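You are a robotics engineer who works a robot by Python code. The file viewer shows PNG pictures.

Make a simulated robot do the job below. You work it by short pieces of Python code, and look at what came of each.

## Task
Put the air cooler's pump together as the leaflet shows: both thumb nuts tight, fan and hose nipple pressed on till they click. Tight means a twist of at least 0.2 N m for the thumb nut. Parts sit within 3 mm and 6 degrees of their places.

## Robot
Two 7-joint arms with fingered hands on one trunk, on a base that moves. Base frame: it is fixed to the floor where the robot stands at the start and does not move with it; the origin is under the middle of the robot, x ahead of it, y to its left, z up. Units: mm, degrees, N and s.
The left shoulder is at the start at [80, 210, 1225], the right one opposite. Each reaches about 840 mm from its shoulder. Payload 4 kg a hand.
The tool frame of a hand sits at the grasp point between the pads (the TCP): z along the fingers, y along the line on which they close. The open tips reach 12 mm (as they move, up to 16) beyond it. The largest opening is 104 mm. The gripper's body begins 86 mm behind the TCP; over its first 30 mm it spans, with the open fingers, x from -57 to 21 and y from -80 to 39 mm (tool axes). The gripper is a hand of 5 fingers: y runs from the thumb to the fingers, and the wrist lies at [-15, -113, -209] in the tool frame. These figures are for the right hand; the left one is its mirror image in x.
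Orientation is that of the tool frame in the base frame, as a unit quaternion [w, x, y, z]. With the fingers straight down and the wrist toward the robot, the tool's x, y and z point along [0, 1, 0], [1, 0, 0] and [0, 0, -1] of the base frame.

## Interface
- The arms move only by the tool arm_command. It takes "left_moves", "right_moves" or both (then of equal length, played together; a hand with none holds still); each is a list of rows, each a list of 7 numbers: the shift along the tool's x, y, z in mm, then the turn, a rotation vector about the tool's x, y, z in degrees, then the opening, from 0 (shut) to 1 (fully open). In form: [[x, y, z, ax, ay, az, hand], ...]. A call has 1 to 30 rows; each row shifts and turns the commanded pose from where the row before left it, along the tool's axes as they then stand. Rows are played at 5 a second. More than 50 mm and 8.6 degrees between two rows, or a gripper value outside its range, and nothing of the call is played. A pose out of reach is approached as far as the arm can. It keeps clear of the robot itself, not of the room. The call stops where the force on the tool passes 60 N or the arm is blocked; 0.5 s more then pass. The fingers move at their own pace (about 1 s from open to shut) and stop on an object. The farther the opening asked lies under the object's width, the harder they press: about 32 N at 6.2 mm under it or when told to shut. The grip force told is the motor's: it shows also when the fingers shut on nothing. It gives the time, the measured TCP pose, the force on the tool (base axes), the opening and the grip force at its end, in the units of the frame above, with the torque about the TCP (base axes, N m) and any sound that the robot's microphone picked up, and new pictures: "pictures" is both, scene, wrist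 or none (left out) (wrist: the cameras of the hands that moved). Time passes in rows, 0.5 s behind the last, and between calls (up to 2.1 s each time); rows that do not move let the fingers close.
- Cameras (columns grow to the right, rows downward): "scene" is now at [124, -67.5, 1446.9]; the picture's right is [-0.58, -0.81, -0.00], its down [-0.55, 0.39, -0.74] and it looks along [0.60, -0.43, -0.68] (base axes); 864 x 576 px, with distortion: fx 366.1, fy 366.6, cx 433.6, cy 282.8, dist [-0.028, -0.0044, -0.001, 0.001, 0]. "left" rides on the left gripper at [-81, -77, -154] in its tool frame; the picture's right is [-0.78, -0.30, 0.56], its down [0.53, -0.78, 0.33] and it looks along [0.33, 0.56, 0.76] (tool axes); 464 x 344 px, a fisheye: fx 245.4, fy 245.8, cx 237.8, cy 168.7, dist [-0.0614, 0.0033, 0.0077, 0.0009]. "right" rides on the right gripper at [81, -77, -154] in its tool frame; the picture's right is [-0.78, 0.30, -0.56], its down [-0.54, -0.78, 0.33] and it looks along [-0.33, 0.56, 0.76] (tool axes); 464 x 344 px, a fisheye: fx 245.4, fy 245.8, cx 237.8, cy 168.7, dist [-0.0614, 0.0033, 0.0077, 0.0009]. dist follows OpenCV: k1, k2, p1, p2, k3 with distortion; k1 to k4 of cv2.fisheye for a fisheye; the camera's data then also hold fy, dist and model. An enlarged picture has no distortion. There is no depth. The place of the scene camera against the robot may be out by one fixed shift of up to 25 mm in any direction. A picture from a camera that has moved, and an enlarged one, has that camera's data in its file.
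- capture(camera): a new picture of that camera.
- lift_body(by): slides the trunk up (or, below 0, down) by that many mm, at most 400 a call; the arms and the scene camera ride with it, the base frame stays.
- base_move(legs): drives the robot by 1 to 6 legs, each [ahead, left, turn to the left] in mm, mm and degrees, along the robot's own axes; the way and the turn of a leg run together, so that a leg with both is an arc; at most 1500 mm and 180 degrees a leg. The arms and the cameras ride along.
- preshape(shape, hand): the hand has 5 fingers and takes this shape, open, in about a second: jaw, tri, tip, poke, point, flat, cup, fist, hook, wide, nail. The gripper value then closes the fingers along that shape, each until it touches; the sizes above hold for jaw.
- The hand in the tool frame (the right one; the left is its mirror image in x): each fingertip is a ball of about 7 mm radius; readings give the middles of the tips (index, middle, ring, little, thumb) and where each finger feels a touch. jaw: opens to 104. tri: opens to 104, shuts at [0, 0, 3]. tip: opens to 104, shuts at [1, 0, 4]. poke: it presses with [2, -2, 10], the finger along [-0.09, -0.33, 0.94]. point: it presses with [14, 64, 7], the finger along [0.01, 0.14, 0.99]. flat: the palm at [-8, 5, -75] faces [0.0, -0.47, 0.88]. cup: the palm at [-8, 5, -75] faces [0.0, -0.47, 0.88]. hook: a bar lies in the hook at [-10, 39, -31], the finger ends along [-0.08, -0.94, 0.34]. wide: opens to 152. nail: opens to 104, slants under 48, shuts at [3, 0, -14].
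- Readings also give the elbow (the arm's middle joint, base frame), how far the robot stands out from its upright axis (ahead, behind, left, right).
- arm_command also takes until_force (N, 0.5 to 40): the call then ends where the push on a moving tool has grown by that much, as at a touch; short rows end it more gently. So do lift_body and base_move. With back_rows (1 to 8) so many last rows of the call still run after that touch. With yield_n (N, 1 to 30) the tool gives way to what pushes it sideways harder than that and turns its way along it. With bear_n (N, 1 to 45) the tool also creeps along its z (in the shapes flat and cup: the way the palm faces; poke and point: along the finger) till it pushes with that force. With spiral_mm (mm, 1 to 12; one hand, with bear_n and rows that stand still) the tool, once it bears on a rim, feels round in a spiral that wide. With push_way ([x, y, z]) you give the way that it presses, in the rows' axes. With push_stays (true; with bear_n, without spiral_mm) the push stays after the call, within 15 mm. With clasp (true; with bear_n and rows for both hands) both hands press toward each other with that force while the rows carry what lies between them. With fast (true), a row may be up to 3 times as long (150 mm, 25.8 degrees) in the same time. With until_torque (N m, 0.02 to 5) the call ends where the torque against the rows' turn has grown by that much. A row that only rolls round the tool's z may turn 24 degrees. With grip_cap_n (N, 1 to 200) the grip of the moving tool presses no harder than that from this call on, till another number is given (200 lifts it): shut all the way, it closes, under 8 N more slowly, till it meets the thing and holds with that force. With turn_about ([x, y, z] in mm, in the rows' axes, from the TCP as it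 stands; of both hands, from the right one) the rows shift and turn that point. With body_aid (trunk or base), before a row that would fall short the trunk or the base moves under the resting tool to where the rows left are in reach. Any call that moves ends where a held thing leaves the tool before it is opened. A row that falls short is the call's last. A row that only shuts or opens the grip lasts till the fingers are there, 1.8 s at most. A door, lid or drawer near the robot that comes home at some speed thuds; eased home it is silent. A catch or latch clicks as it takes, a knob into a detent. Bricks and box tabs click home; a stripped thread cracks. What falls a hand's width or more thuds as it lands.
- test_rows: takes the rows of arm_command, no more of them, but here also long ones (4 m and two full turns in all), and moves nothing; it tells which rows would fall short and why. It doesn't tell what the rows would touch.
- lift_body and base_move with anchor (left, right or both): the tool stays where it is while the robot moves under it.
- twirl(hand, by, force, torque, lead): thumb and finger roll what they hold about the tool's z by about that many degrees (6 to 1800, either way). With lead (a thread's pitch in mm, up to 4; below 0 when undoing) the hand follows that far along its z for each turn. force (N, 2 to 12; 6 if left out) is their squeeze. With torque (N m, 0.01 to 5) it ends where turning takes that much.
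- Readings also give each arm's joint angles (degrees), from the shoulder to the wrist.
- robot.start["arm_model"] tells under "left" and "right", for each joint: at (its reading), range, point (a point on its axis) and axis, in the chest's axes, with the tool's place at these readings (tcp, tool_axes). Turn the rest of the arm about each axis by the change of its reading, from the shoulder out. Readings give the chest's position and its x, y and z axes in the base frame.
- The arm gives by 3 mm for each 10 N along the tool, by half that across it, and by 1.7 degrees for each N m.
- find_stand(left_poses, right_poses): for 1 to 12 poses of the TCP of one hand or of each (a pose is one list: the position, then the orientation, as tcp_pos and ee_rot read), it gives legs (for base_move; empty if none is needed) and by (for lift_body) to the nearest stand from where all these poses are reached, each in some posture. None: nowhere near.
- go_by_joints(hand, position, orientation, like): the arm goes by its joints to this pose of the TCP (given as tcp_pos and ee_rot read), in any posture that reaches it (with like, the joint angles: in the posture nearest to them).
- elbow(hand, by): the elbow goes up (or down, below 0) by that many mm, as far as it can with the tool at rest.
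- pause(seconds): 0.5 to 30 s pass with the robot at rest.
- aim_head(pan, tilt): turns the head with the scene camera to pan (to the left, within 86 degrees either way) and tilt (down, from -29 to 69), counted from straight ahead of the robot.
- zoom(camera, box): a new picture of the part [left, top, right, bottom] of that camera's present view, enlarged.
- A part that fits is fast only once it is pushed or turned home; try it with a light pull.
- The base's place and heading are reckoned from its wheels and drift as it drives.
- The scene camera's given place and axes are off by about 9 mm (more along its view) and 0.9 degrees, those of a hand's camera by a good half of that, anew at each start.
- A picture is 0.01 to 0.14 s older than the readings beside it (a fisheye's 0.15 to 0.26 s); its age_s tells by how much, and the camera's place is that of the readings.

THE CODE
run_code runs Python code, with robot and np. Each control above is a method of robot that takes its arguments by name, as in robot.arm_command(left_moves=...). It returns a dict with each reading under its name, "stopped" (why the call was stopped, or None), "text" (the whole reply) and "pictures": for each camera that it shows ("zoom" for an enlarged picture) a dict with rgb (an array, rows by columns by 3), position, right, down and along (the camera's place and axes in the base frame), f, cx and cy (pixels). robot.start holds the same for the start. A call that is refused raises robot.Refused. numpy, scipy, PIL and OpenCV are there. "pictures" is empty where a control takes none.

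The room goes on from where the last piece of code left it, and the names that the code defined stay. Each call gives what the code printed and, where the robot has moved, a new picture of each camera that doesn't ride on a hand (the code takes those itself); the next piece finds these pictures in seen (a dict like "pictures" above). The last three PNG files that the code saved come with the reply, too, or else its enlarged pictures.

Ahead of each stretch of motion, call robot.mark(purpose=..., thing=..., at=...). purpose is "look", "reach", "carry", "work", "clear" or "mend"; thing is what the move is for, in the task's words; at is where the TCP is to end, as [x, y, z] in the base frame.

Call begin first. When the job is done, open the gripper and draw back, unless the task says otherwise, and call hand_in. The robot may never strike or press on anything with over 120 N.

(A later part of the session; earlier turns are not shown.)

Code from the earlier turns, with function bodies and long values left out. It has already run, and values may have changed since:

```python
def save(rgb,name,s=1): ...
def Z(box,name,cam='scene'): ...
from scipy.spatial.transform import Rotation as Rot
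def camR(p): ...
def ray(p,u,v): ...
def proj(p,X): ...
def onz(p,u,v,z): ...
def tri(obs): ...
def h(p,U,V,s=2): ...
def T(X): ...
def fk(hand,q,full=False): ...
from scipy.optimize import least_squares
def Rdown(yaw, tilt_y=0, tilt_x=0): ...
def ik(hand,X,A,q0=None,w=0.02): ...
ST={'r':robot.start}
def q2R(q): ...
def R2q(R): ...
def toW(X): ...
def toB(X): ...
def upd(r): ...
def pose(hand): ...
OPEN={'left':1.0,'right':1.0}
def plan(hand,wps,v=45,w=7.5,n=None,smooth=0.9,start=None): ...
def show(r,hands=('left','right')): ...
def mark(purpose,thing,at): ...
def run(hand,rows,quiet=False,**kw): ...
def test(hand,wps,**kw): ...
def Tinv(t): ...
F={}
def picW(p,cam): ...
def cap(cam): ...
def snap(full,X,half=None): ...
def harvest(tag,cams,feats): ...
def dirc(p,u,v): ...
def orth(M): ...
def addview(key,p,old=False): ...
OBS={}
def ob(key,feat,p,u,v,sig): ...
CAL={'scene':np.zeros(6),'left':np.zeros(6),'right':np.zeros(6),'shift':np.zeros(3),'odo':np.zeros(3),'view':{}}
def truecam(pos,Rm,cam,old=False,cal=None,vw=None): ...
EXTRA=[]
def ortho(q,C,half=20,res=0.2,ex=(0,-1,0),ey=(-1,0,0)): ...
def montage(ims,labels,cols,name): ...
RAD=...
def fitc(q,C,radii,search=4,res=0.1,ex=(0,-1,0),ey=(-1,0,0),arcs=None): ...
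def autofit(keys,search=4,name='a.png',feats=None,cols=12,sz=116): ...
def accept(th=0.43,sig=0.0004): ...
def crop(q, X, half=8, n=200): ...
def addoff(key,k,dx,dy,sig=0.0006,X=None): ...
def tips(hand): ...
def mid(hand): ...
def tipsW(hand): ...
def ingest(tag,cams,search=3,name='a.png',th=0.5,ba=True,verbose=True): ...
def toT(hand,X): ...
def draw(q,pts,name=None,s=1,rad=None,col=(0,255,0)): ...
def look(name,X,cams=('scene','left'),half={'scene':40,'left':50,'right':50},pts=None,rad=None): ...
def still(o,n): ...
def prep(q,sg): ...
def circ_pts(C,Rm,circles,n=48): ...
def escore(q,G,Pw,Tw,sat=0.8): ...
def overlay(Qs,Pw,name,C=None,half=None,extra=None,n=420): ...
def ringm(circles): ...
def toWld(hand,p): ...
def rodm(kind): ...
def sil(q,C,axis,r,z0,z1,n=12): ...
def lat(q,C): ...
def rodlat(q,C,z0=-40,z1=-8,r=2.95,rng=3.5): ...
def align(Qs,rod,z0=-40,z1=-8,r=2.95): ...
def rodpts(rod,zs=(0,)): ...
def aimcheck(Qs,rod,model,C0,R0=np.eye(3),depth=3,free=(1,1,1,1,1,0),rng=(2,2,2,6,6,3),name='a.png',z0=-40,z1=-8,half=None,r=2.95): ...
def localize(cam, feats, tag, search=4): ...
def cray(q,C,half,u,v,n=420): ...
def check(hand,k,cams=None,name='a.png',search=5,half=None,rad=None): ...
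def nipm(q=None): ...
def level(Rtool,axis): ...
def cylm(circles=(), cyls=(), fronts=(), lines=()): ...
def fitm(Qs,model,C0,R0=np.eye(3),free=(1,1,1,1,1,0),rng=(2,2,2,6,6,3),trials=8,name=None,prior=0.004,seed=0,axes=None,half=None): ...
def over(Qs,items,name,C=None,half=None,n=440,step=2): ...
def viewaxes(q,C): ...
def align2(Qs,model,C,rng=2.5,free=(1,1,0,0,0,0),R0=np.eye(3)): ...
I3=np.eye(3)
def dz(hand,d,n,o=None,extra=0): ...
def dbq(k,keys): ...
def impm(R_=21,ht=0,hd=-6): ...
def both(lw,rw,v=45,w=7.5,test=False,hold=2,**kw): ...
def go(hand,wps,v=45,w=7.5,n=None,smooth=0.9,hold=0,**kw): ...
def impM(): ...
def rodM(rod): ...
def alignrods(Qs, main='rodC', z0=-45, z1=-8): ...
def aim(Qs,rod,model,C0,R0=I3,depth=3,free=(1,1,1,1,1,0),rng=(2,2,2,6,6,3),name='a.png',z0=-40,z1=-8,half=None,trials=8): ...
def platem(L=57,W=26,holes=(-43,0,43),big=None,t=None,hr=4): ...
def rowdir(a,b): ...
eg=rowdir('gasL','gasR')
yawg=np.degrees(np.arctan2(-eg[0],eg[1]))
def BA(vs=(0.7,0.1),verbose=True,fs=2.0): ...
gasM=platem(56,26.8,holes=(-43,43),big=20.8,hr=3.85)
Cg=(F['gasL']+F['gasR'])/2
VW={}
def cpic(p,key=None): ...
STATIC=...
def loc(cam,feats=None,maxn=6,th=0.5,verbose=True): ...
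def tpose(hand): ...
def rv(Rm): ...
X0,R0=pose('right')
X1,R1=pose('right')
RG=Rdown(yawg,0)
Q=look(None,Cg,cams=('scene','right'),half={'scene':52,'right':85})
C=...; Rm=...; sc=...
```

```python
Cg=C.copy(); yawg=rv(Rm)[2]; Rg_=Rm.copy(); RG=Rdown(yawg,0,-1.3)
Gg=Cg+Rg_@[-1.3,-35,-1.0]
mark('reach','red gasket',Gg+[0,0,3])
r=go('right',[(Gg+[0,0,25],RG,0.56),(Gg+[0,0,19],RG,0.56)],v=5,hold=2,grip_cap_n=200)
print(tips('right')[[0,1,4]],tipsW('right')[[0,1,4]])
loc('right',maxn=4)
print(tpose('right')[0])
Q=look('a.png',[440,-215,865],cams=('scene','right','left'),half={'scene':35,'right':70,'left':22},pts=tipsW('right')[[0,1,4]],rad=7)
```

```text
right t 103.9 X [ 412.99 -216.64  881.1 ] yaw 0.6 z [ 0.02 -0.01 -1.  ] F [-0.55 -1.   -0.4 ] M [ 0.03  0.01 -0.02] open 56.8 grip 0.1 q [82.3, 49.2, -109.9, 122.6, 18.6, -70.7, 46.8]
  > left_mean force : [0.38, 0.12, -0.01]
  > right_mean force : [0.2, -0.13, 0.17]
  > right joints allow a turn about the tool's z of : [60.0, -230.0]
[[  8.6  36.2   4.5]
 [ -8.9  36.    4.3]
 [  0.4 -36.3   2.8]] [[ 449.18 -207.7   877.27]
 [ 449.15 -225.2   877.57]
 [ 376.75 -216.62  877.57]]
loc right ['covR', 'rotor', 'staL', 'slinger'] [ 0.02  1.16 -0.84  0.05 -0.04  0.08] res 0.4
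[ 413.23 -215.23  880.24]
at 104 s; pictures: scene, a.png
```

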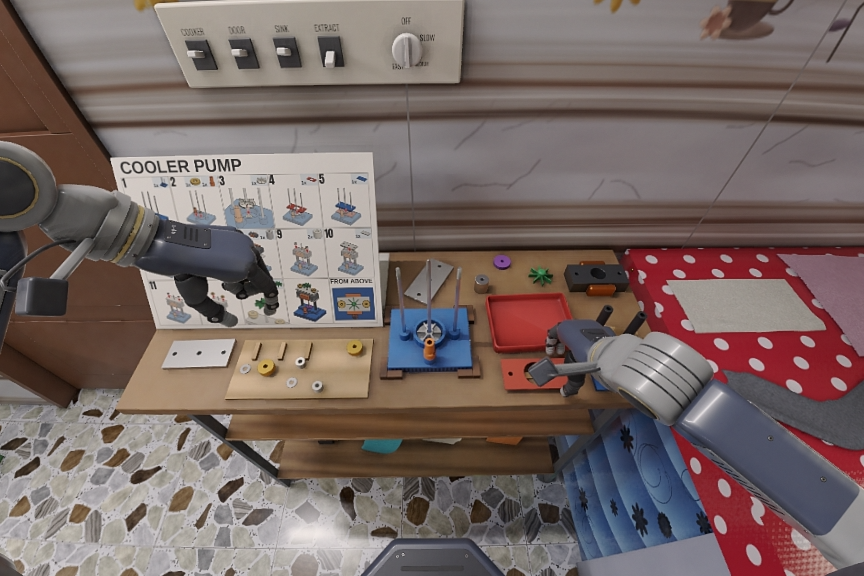

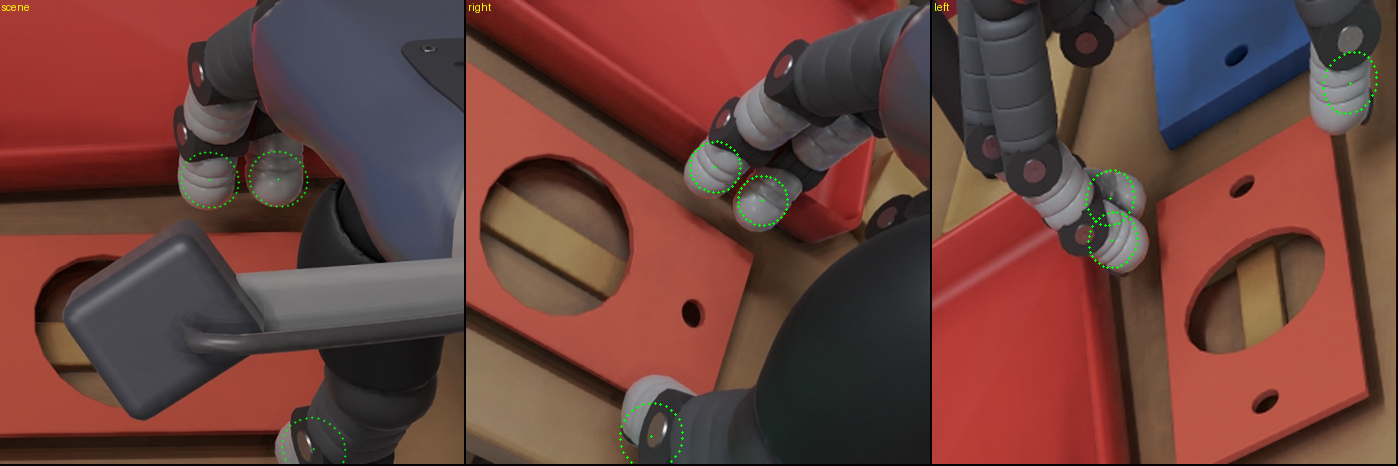

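```python
X0,R0=pose('right')
r=go('right',[(X0+[0.8,-0.6,-14.5],R0,0.56)],v=4.5,until_force=3)
if not r['stopped']:
    r=run('right',dz('right',[1.0,0,0],1)+still(0,1),grip_cap_n=18)
    print(tips('right')[[0,1,4]])
    mark('carry','red gasket',[484.5,-40,972])
    X0,R0=pose('right')
    r=go('right',[(X0+[-2,0,30],R0,0)],v=12,hold=2)
    loc('right',maxn=4); loc('left',maxn=5)
    Q=look(None,Cg+[0,0,30],cams=('scene','right','left'),half={'scene':52,'right':85,'left':28})
    C,Rm,sc=fitm(Q,gasM,Cg+[-2,0,30],Rg_,free=(1,1,1,1,1,1),rng=(2,2,3,4,4,2),name='a.png',trials=12); print(C,rv(Rm),sc)
```

```text
right t 105.5 X [ 413.97 -216.66  869.9 ] yaw 0.6 z [ 0.02 -0.01 -1.  ] F [-0.89  0.06  1.8 ] M [-0.04 -0.08  0.03] open 57.3 grip 0.1 q [83.2, 48.4, -111.8, 121.1, 16.9, -68.7, 46.9]
STOPPED: stopped in row 5 (right hand): the force on the tool changed by as much as was asked; the commanded pose now lies on the row's line, as far along as the tool got
  > right_touch : [None, [-8.6, 50.5, -1.7], None, None, None]
  > right joints allow a turn about the tool's z of : [60.0, -230.0]
  > stopped in row 5 (right hand) : the force on the tool changed by as much as was asked; the commanded pose now lies on the row's line, as far along as the tool got
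at 105 s; pictures: scene
```

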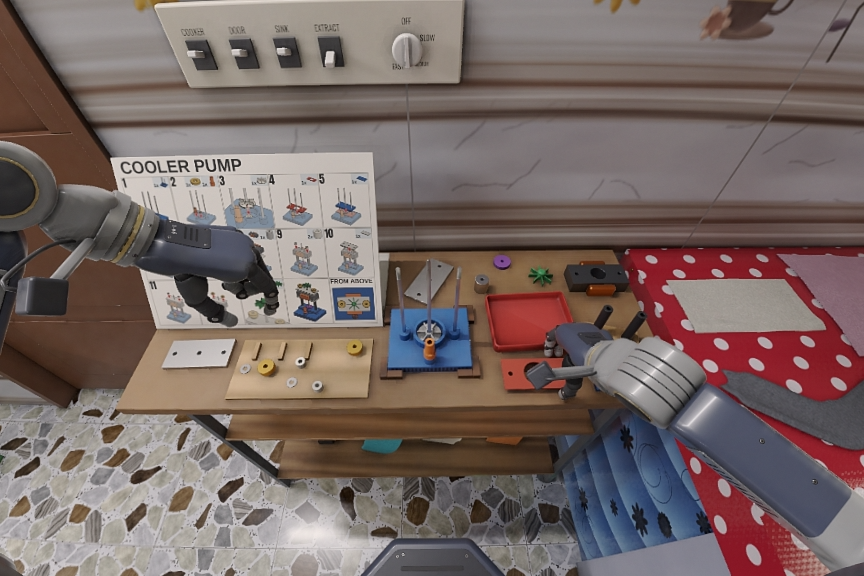

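```python
loc('right',maxn=4); print(tpose('right')[0],tipsW('right')[[0,1,4]])
Q=look('a.png',[440,-215,865],cams=('scene','right','left'),half={'scene':30,'right':60,'left':16},pts=tipsW('right')[[0,1,4]],rad=7)
```

```text
loc right ['rotor', 'staL', 'slinger'] [ 0.54  1.71 -0.56  0.01 -0.01  0.14] res 0.6
[ 414.75 -214.73  869.36] [[ 450.17 -207.72  866.12]
 [ 450.14 -225.22  866.44]
 [ 376.65 -217.65  866.2 ]]
at 105 s; pictures: a.png
```

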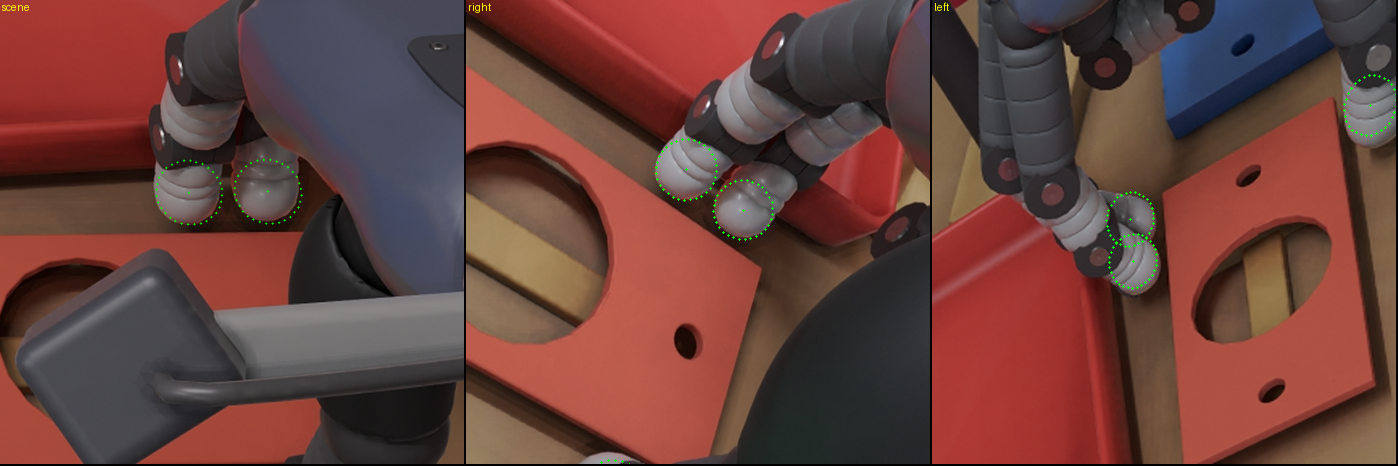

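```python
X0,R0=pose('right')
r=go('right',[(X0+[-3.8,-0.8,-3.1],R0,0.56)],v=2,until_force=3)
if not r['stopped']:
    r=run('right',still(0,1),grip_cap_n=18)
    print(tips('right')[[0,1,4]])
    Q=look('a.png',[415,-200,863],cams=('scene','right','left'),half={'scene':45,'right':80,'left':24})
```

```text
right t 106.8 X [ 410.55 -216.26  867.3 ] yaw 0.6 z [ 0.02 -0.01 -1.  ] F [ 0.35 -0.07  0.8 ] M [ 0.   -0.01  0.  ] open 58.5 grip 0.1 q [84.6, 48.4, -113.4, 121.5, 16.2, -68.1, 47.1]
  > right joints allow a turn about the tool's z of : [60.0, -230.0]
right t 108.1 X [ 410.69 -216.09  866.8 ] yaw 0.6 z [ 0.02 -0.01 -1.  ] F [ 0.14 -0.59 -0.1 ] M [-0.02  0.03 -0.02] open 47.0 grip 18.6 q [84.5, 48.4, -113.4, 121.4, 16.1, -68.0, 47.1]
  > left_mean force : [0.0, -0.21, -0.04]
  > right_mean force : [0.17, 0.03, 0.01]
  > right_touch : [[9.5, 27.7, 4.2], [-8.5, 25.6, 4.3], None, None, [-0.4, -27.0, 2.2]]
  > right joints allow a turn about the tool's z of : [60.0, -230.0]
[[  9.2  31.1   3.2]
 [ -8.5  31.    4.2]
 [  0.6 -32.    3.1]]
at 108 s; pictures: scene, a.png
```

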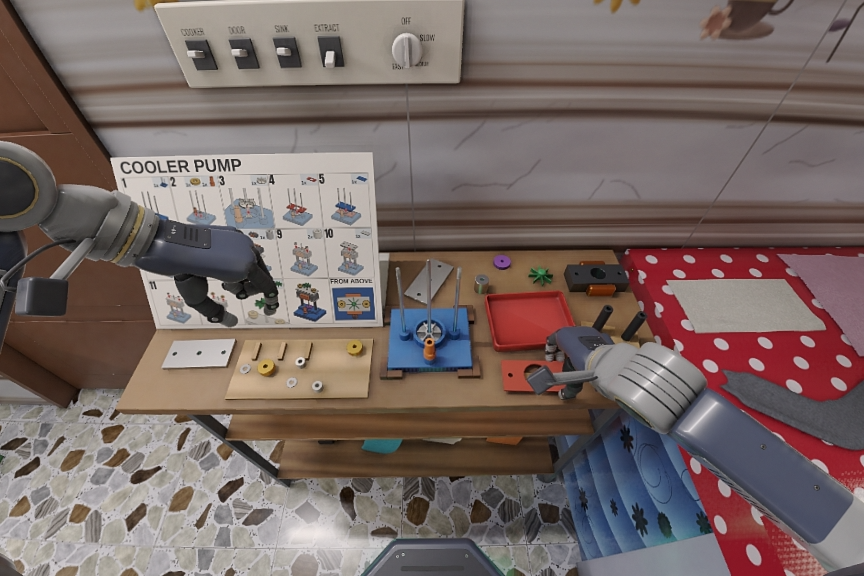

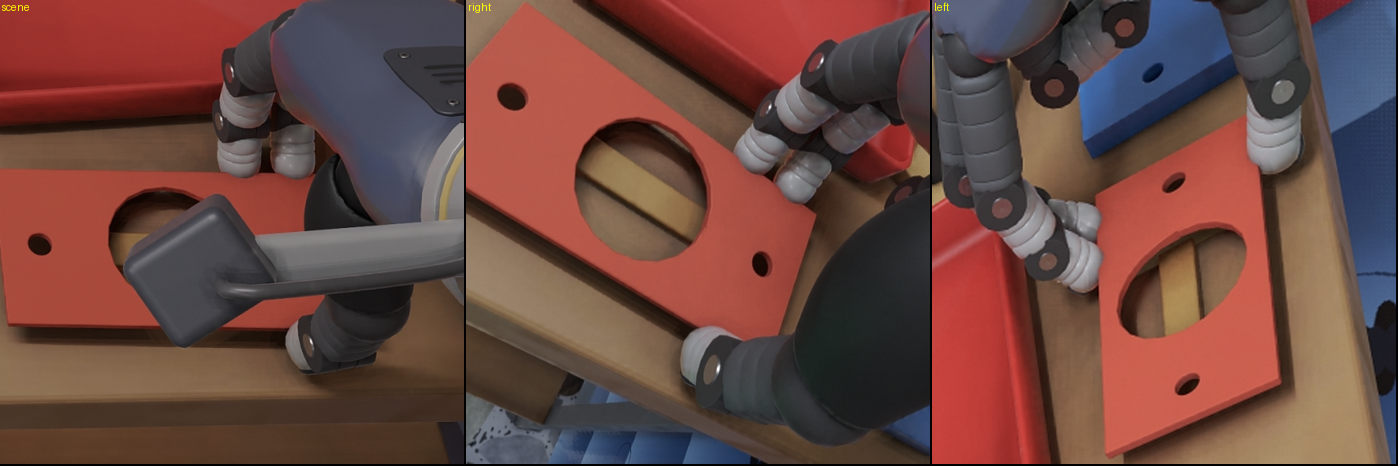

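```python
mark('carry','red gasket',[484.5,-40,972])
X0,R0=pose('right')
r=go('right',[(X0+[-1,0,30],R0,0)],v=12,hold=2)
loc('right',maxn=4); loc('left',maxn=5)
C0=Cg+[-5,0,30]
Q=look(None,C0,cams=('scene','right','left'),half={'scene':52,'right':85,'left':28})
C,Rm,sc=fitm(Q,gasM,C0,Rg_,free=(1,1,1,1,1,1),rng=(3,2,3,4,4,3),name='a.png',trials=14); print(C,rv(Rm),sc)
```

```text
right t 109.7 X [ 408.73 -216.6   896.  ] yaw 0.6 z [ 0.02 -0.01 -1.  ] F [ 0.52 -0.21  0.8 ] M [-0.03 -0.01  0.01] open 46.0 grip 17.9 q [81.7, 49.8, -107.3, 124.9, 20.5, -73.5, 46.3]
  > left_mean force : [-0.12, 0.24, -0.2]
  > right_mean force : [0.13, -0.2, -0.37]
  > right_touch : [[9.1, 26.7, 3.8], [-9.3, 26.2, 4.0], None, None, [-0.2, -26.5, 3.3]]
  > right joints allow a turn about the tool's z of : [50.0, -230.0]
loc right ['covR', 'rotor', 'staL', 'slinger'] [ 0.67  0.3  -0.8  -0.02 -0.05  0.1 ] res 0.3
loc left ['nutL', 'spB', 'wB', 'spA', 'wA'] [ 0.33 -0.54  0.29 -0.1  -0.05  0.02] res 0.4
[ 410.45 -179.4   892.57] [-0.69 -0.61 -1.27] [0.52, 0.71, 0.75]
at 110 s; pictures: scene, a.png
```

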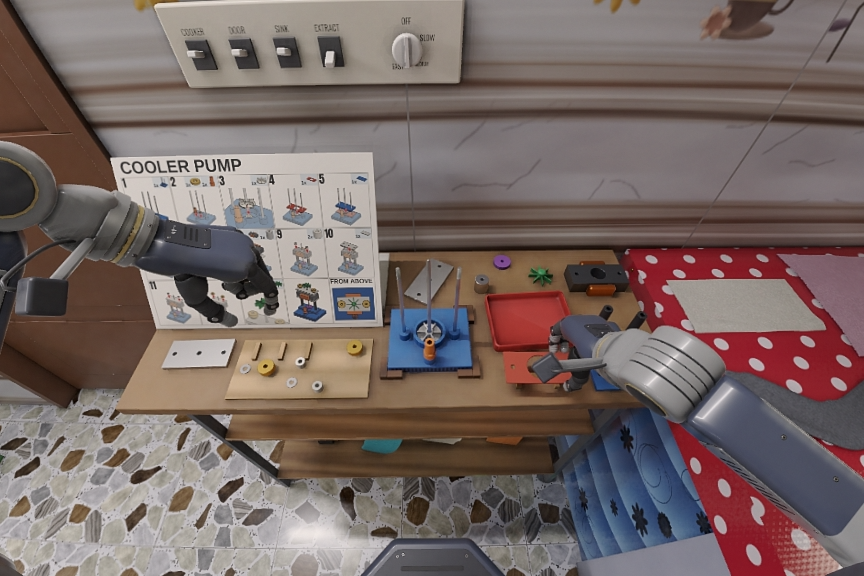

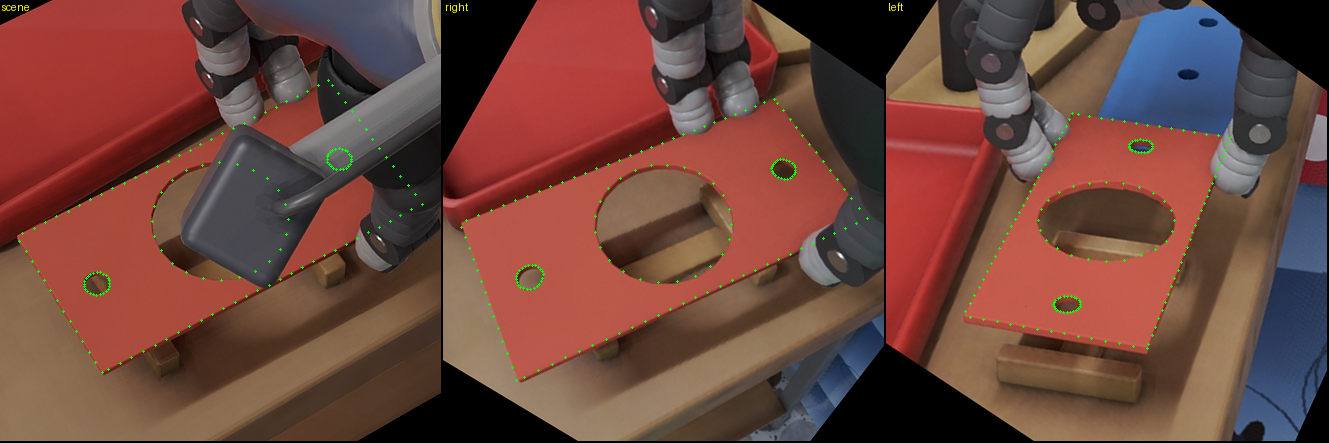

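```python
def inhand(hand,C,Rm):
    X,R_=tpose(hand); return R_.T@(C-X),R_.T@Rm
def toolfor(ih,C,Rm):
    R_=Rm@ih[1].T; return np.array(C)-R_@ih[0],R_
def partpose(hand,ih):
    X,R_=tpose(hand); return X+R_@ih[0],R_@ih[1]
def Rz(a): return Rot.from_euler('z',a,degrees=True).as_matrix()
def rodsM(z0=-45,z1=-3,tips_=True,which=(0,1,2)):
    def m(C,Rm,q):
        Ps=[];Ts=[]
        for i in which:
            y,dz_,rt,zz1=((43.1,-15.9,2,z1),(0,0,1.5,min(z1,-6)),(-43.1,-15.9,2,z1))[i]; c=C+Rm@[0,y,dz_]
            a,b=sil(q,c,Rm[:,2],2.95,z0+(-16 if i==1 else 0),zz1+(-16 if (i==1 and not tips_) else 0),24); Ps.append(a);Ts.append(b)
            if tips_: a,b=circ_pts(c,Rm,[(rt,0)],20); Ps.append(a);Ts.append(b)
        return np.vstack(Ps),np.vstack(Ts)
    return m
Qr=look(None,F['rodC']-[0,0,30],cams=('scene','left'),half={'scene':48,'left':55})
Cr,Rr,sc=fitm(Qr,rodsM(),F['rodC'],Rz(0.6),free=(1,1,1,0,0,1),rng=(1.5,1.5,1,1,1,1.5),name='b.png',trials=6); print('rods',Cr,rv(Rr),sc)
def setrods(Cr,Rr):
    global RP; RP=Rr.copy(); F['rodC']=Cr.copy(); F['rodL']=Cr+Rr@[0,43.1,-15.9]; F['rodR']=Cr+Rr@[0,-43.1,-15.9]
for k in [k for k in OBS if k[2] in('rodL','rodC','rodR','gasL','gasR')]: OBS[k[:2]+(k[2]+'0',)]=OBS.pop(k)
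for k in('rodL','rodC','rodR','gasL','gasR'): F[k+'0']=F[k].copy()
EXTRA[0]=lambda X:np.array([X[a][2]-X[b][2] for a,b in [('nutL','nutR'),('spA','spB'),('wA','wB'),('plAl','plAr'),('covL','covR'),('gasL0','gasR0'),('rodL0','rodR0'),('tubeL','tubeR'),('staL','staR'),('plBn','plBf')]])/0.25
setrods(Cr,Rr)
ih=inhand('right',C,Rm); print(ih[0],rv(ih[1]@Rdown(0)))
Xt,Rt=toolfor(ih,np.r_[Cr[:2],1043.4+2+6],RP); X0,R0=pose('right'); print(Xt)
wps=[(X0+[-4,0,70],R0,0),([425,-150,1075],Rt,0),(Xt+[-3,-6,36],Rt,0),(Xt+[0,0,20],Rt,0),(Xt,Rt,0)]
test('right',wps,v=32)
```

```text
rods [ 483.79   -4.32 1059.45] [0.   0.   0.72] [0.74, 0.63]
[36.81  1.13  2.48] [ 0.69 -0.28  1.93]
[ 484.33  -41.16 1053.69]
13 every row is in reach
right fingertips at the last pose, as now bent (base frame): [[654.0, -459.0, 1052.0], [648.0, -476.0, 1052.0], [608.0, -479.0, 1121.0], [603.0, -490.0, 1125.0], [592.0, -445.0, 1052.0]]
at 110 s; pictures: scene, b.png
```

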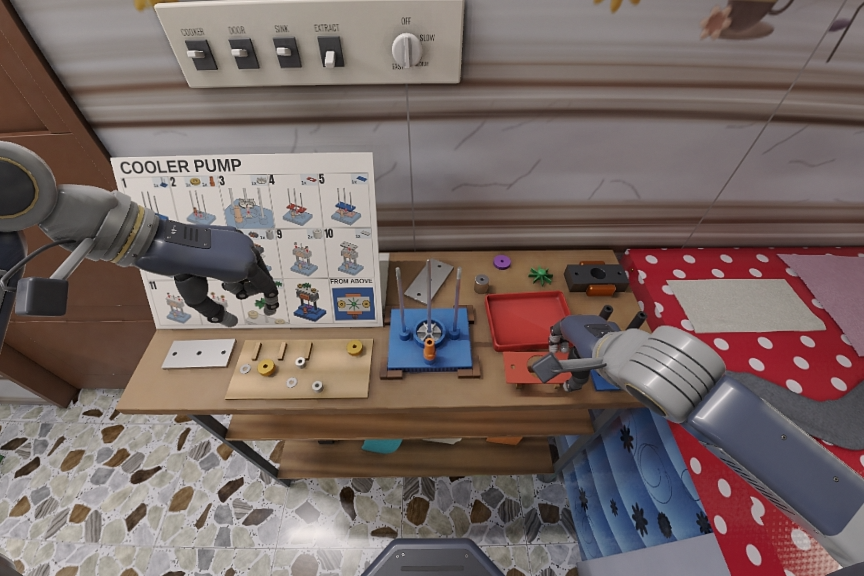

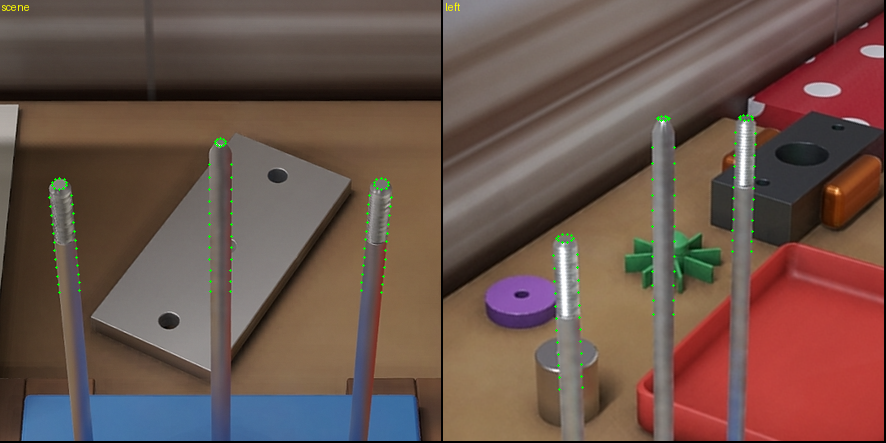

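```python
r=go('right',wps,v=32,smooth=0.7,hold=2)
def plateaim(hand,model,ih,t,cams=('scene','left','right'),name='a.png',zc=-5,rng=(2,2,2,2,3,1.5),rm=None,hl={'scene':55,'left':58,'right':85}):
    for c in cams:
        if c!='scene': loc(c,maxn=5)
    C0,R0_=partpose(hand,ih)
    Q=look(None,(C0+F['rodC'])/2+[0,0,zc-10],cams=cams,half=hl)
    rm=rm or rodsM(-60,-18,tips_=False)
    Qa={}
    for c,q in Q.items():
        A=viewaxes(q,F['rodC']); Ci,_,sc=fitm({c:q},rm,F['rodC'],RP,free=(1,0,0,0,0,0),rng=(1.5,1,1,1,1,1),trials=3,axes=A)
        q2=dict(q); q2['position']=q['position']-(Ci-F['rodC']); Qa[c]=q2; print('  rods in',c,round(float((Ci-F['rodC'])@A[:,0]),2),sc,end=';')
    print()
    C,Rm,sc=fitm(Qa,model,C0,R0_,free=(1,1,1,1,1,1),rng=rng,trials=12)
    print('plate',C,'rot rel',rv(Rm@RP.T),sc,'pred',C0)
    for y,k in((43.05,'rodL'),(0,'rodC'),(-43.05,'rodR')): print('   ',k,C+Rm@[0,y,-t]-F[k])
    over(Qa,[(model,C,Rm),(rodsM(),F['rodC'],RP)],name,C=(C+F['rodC'])/2-[0,0,10],half=66,n=470)
    return C,Rm,Qa
C,Rm,Qa=plateaim('right',gasM,ih,2)
```

```text
right t 113.2 X [ 484.82  -41.12 1052.9 ] yaw 2.5 z [ 0.01  0.01 -1.  ] F [-0.67 -0.72 -0.5 ] M [-0.02 -0.02  0.02] open 46.0 grip 18.0 q [22.8, 79.8, -74.2, 106.8, 47.0, -97.4, 70.8]
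  > left_mean force : [0.24, -0.09, -0.38]
  > right_mean force : [-0.05, -0.21, -0.07]
  > right_touch : [[9.2, 27.2, 4.6], [-8.1, 27.5, 4.0], None, None, [0.5, -27.7, 3.6]]
  > right joints allow a turn about the tool's z of : [120.0, -210.0]
loc left ['nutL', 'spB', 'wB', 'spA', 'wA'] [ 0.68 -0.66  0.49 -0.09 -0.11 -0.04] res 0.3
loc right ['nutR', 'spB', 'spA', 'plBf', 'tubeL'] [ 0.19  1.14 -0.68  0.05  0.02 -0.03] res 0.4
  rods in scene 0.14 [0.55];  rods in left -0.18 [0.65];  rods in right -0.04 [0.08];
plate [ 483.58   -3.67 1051.69] rot rel [-0.36 -0.22  0.03] [0.67, 0.78, 0.7] pred [ 484.47   -3.04 1049.96]
    rodL [-0.22  0.59  5.87]
    rodC [-0.2   0.64 -9.76]
    rodR [-0.17  0.69  6.42]
at 113 s; pictures: scene, a.png
```

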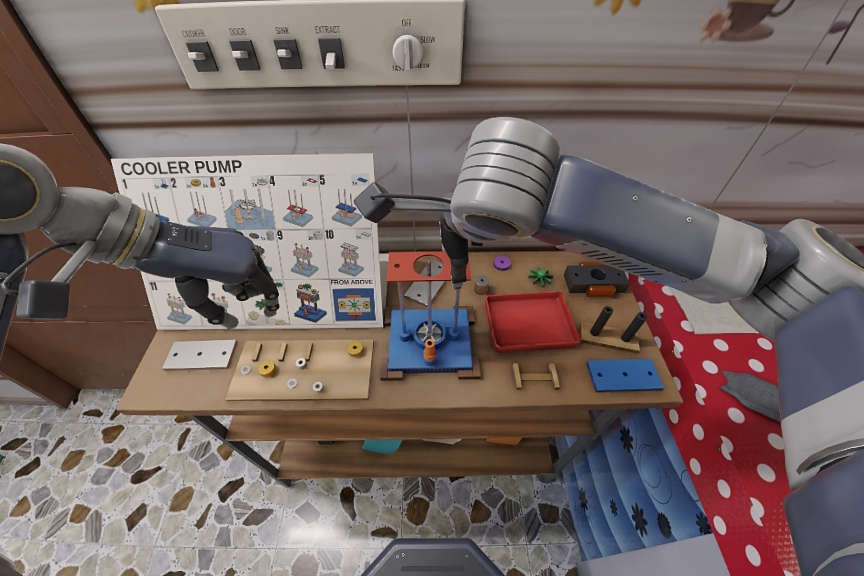

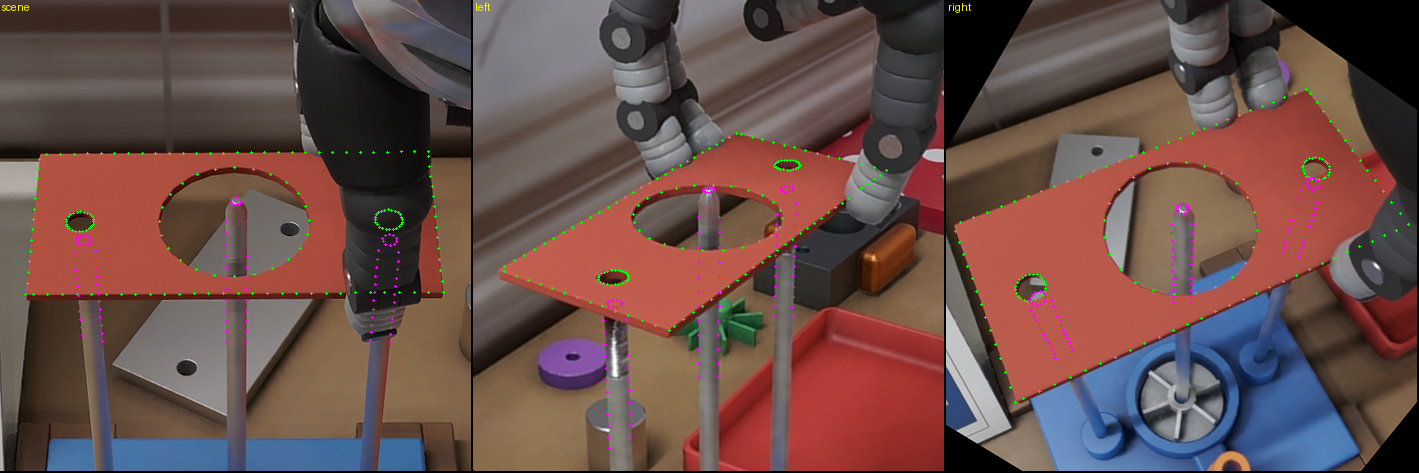

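```python
X0,R0=pose('right'); c=np.array([0.2,-0.65,0])
r=go('right',[(X0+c+[0,0,-2],R0,0),(X0+c+[0,0,-18],R0,0)],v=4.5,smooth=0.3,until_force=2.5)
Q=look('a.png',F['rodC']+[0,0,-20],cams=('scene','left','right'),half={'scene':52,'left':52,'right':85})
```

```text
right t 114.7 X [ 484.54  -44.06 1036.5 ] yaw 2.5 z [ 0.01  0.01 -1.  ] F [-0.46  0.57 -0.5 ] M [ 0.01 -0.02  0.03] open 46.0 grip 18.5 q [23.8, 78.9, -76.8, 107.2, 45.8, -95.3, 71.7]
  > right_touch : [[9.3, 27.0, 4.1], [-8.6, 27.3, 4.2], None, None, [0.1, -27.3, 2.7]]
  > right joints allow a turn about the tool's z of : [120.0, -210.0]
at 115 s; pictures: scene, a.png
```

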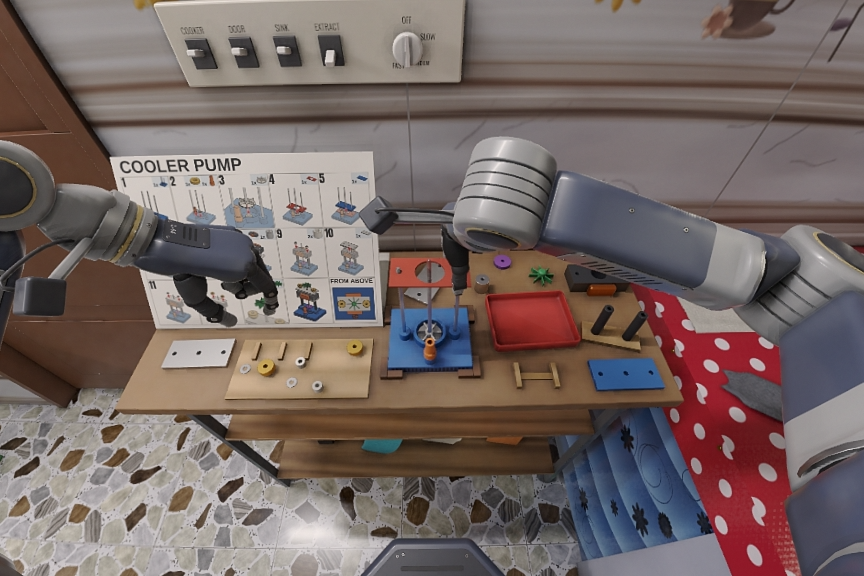

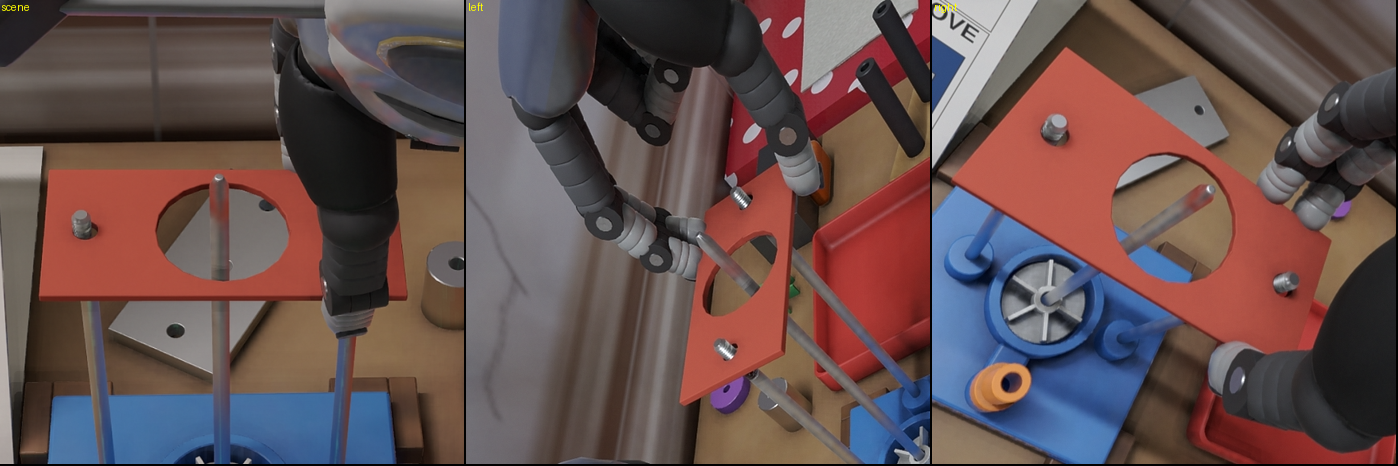

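```python
X0,R0=pose('right')
r=go('right',[(X0+[0,0.3,-63],R0,0)],v=7,until_force=3)
Q=look('a.png',F['rodC']+[0,-20,-55],cams=('scene','left','right'),half={'scene':55,'left':55,'right':85})
```

```text
right t 116.0 X [ 484.53  -42.76 1029.2 ] yaw 2.5 z [ 0.01  0.01 -1.  ] F [0.41 1.59 0.1 ] M [ 0.   -0.01  0.  ] open 45.4 grip 18.3 q [24.1, 77.6, -77.8, 107.1, 44.3, -94.5, 71.7]
STOPPED: stopped in row 4 (right hand): the force on the tool changed by as much as was asked; the commanded pose now lies on the row's line, as far along as the tool got
  > right_touch : [[8.9, 27.1, 3.7], [-9.1, 25.6, 4.2], None, None, [-0.9, -27.1, 3.2]]
  > right joints allow a turn about the tool's z of : [120.0, -210.0]
  > stopped in row 4 (right hand) : the force on the tool changed by as much as was asked; the commanded pose now lies on the row's line, as far along as the tool got
at 116 s; pictures: scene, a.png
```

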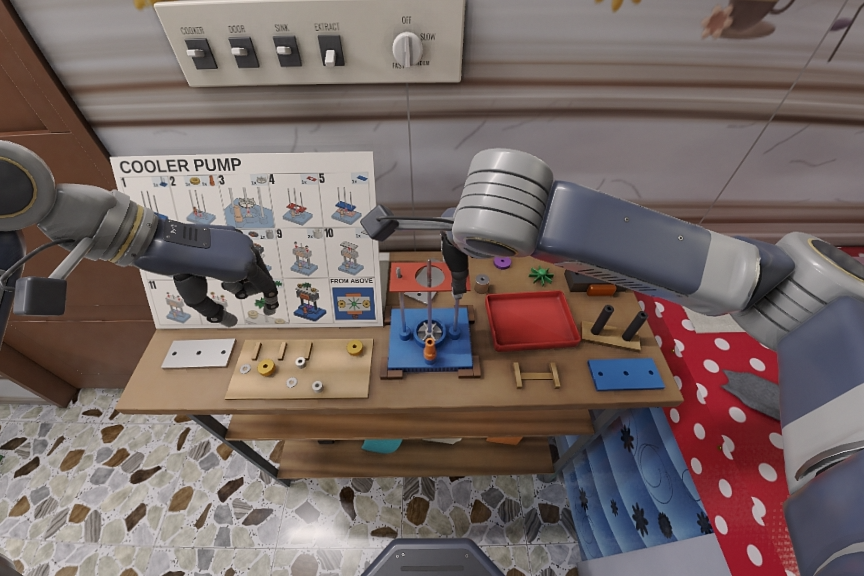

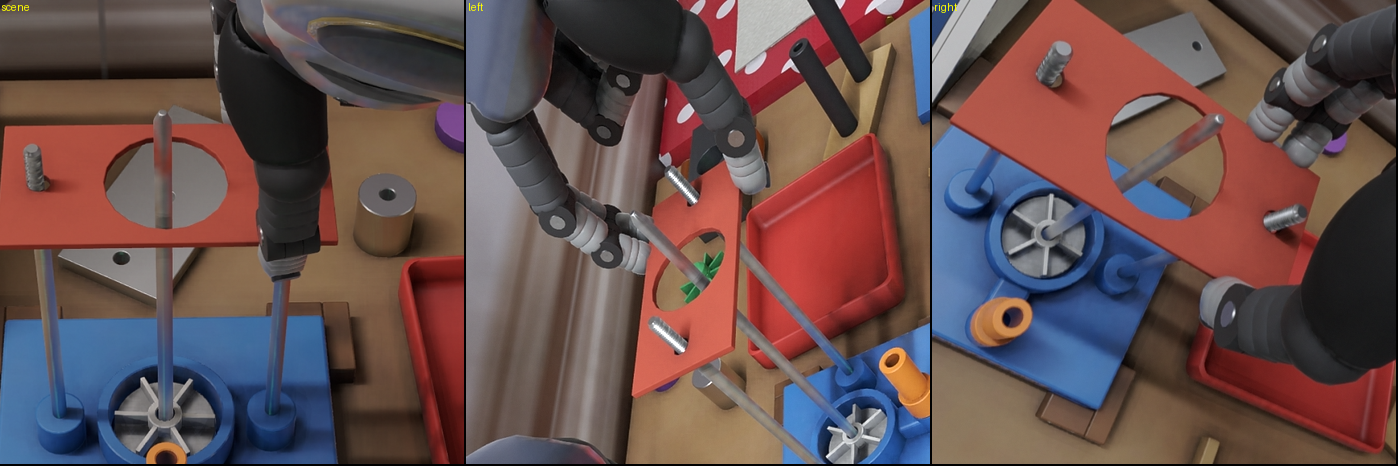

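```python
X0,R0=pose('right')
r=go('right',[(X0+[0.1,1.3,0],R0,0),(X0+[0.1,1.8,-55],R0,0)],v=6,smooth=0.1,until_force=4)
Q=look('a.png',F['rodC']+[0,-20,-55],cams=('scene','left','right'),half={'scene':55,'left':55,'right':85})
```

```text
right t 119.2 X [485.66 -40.54 974.2 ] yaw 2.5 z [ 0.01  0.01 -1.  ] F [-1.02  0.11  0.8 ] M [-0.03 -0.01  0.  ] open 45.4 grip 18.2 q [25.4, 71.7, -85.5, 106.4, 36.9, -88.9, 73.8]
  > right_touch : [[7.7, 27.3, 4.0], [-8.1, 26.2, 4.1], None, None, [0.3, -27.3, 3.2]]
  > right joints allow a turn about the tool's z of : [110.0, -220.0]
at 119 s; pictures: scene, a.png
```

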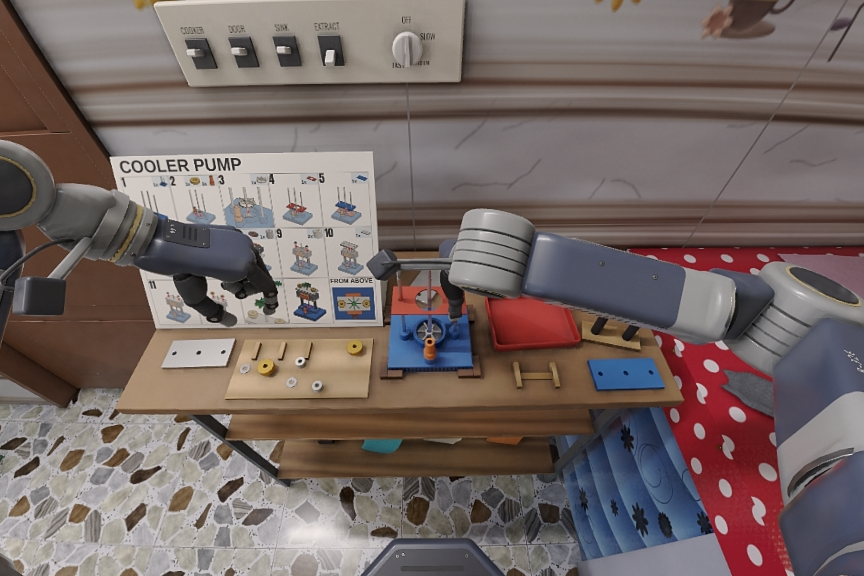

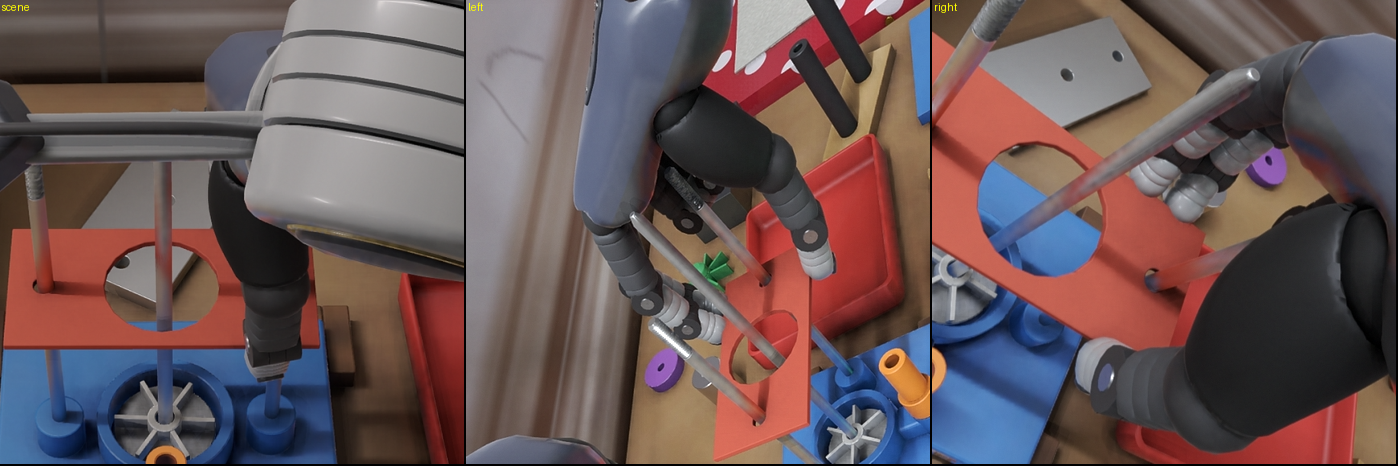

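```python
mark('clear','red gasket',pose('right')[0]+[0,-30,0])
r=run('right',still(0.62,2))
loc('left',maxn=4)
Q=look(None,[484,-4,888],cams=('scene','left','right'),half={'scene':50,'left':45,'right':70})
C,Rm,sc=fitm({k:Q[k] for k in('scene','left')},gasM,[483.8,-4.3,887.5],RP,free=(1,1,1,1,1,1),rng=(1.5,1.5,2,2,2,1),trials=8); print(C,rv(Rm),sc)
over(Q,[(gasM,C,Rm)],'a.png',half=68,n=470,step=3)
```

```text
right t 120.9 X [485.82 -40.15 974.5 ] yaw 2.5 z [ 0.01  0.01 -1.  ] F [-0.03  0.32 -1.3 ] M [-0.01  0.02 -0.03] open 64.6 grip 0.1 q [25.3, 71.8, -85.4, 106.4, 36.9, -88.9, 73.9]
  > left_mean force : [0.01, 0.15, -0.12]
  > right_mean force : [-0.26, -0.25, -0.17]
  > right joints allow a turn about the tool's z of : [110.0, -220.0]
loc left ['nutL', 'spB', 'wB', 'spA'] [ 0.55 -0.61  0.77 -0.11 -0.1   0.04] res 0.3
[483.94  -5.11 888.99] [-0.61 -0.43  0.51] [0.69, 0.62]
at 121 s; pictures: scene, a.png
```

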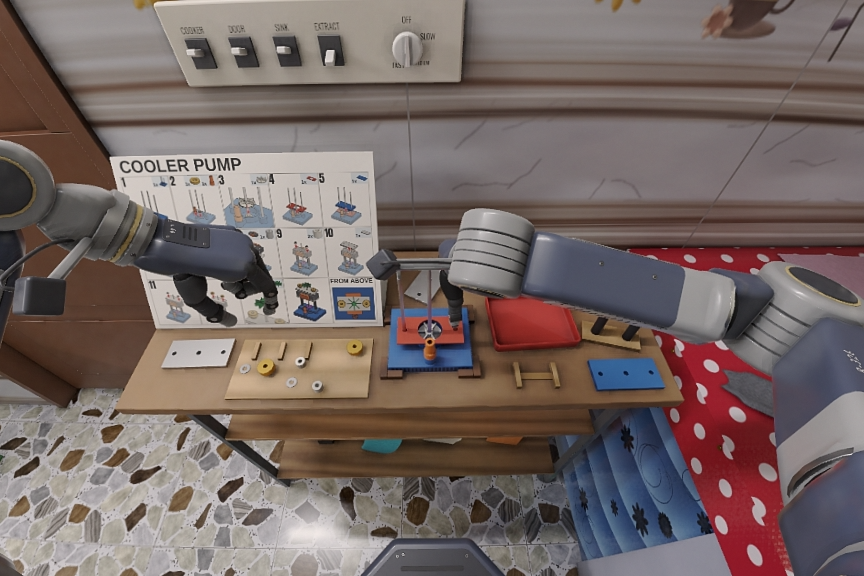

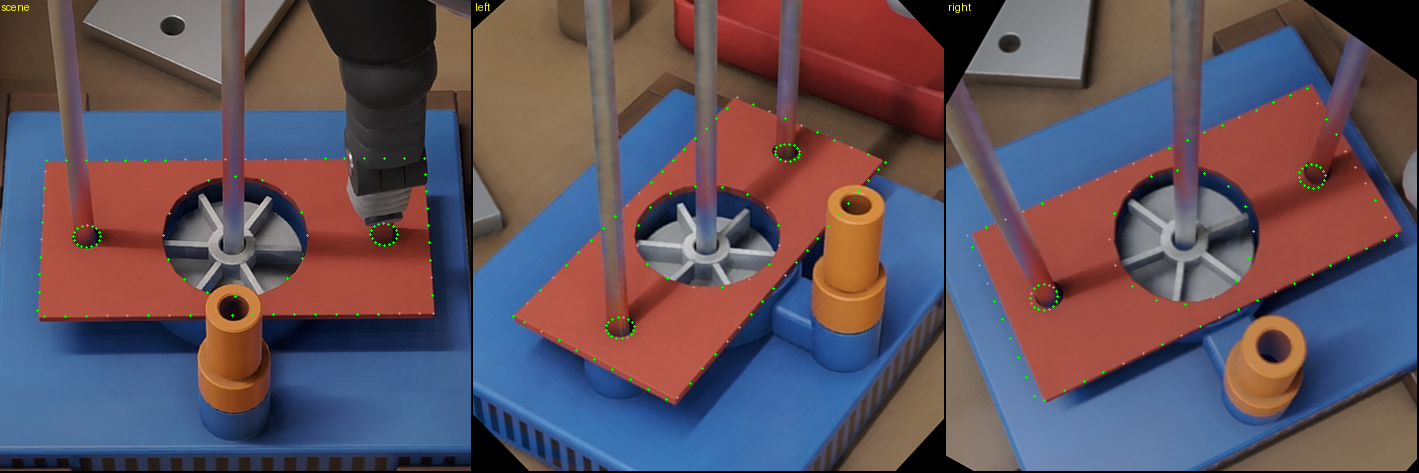

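```python
loc('right',maxn=4)
Ck=toWld('right',[8,48,-25])
Q=look(None,Ck,cams=('left','right'),half={'scene':50,'left':35,'right':60})
over(Q,[(cylm(lines=[((0,0,0),(0,0,1))]),Ck,I3)],'a.png',C=Ck,half=50,n=600)
Qs_=dbq('tubeR',[('A','scene'),('A','right'),('D','left'),('start','scene')])
print(F['tubeR'],F['tubeL'],F['covR'],tips('right')[[0,1,4]])
over(Qs_,[(cylm(circles=[(8,0)],cyls=[(8,-70,0)]),F['tubeR'],I3)],'b.png',C=F['tubeR']-[10,5,55],half=50,n=400,step=3)
```

```text
loc right ['nutR', 'plBn', 'plBc', 'plBf'] [ 0.03  1.11 -0.74  0.12  0.07  0.06] res 0.2
[ 483.03 -354.22  929.84] [ 496.38 -301.86  929.8 ] [ 416.02 -374.53  857.94] [[  8.7  38.4   4.2]
 [ -9.2  38.6   4.1]
 [  0.7 -40.9   2.8]]
at 121 s; pictures: a.png, b.png
```

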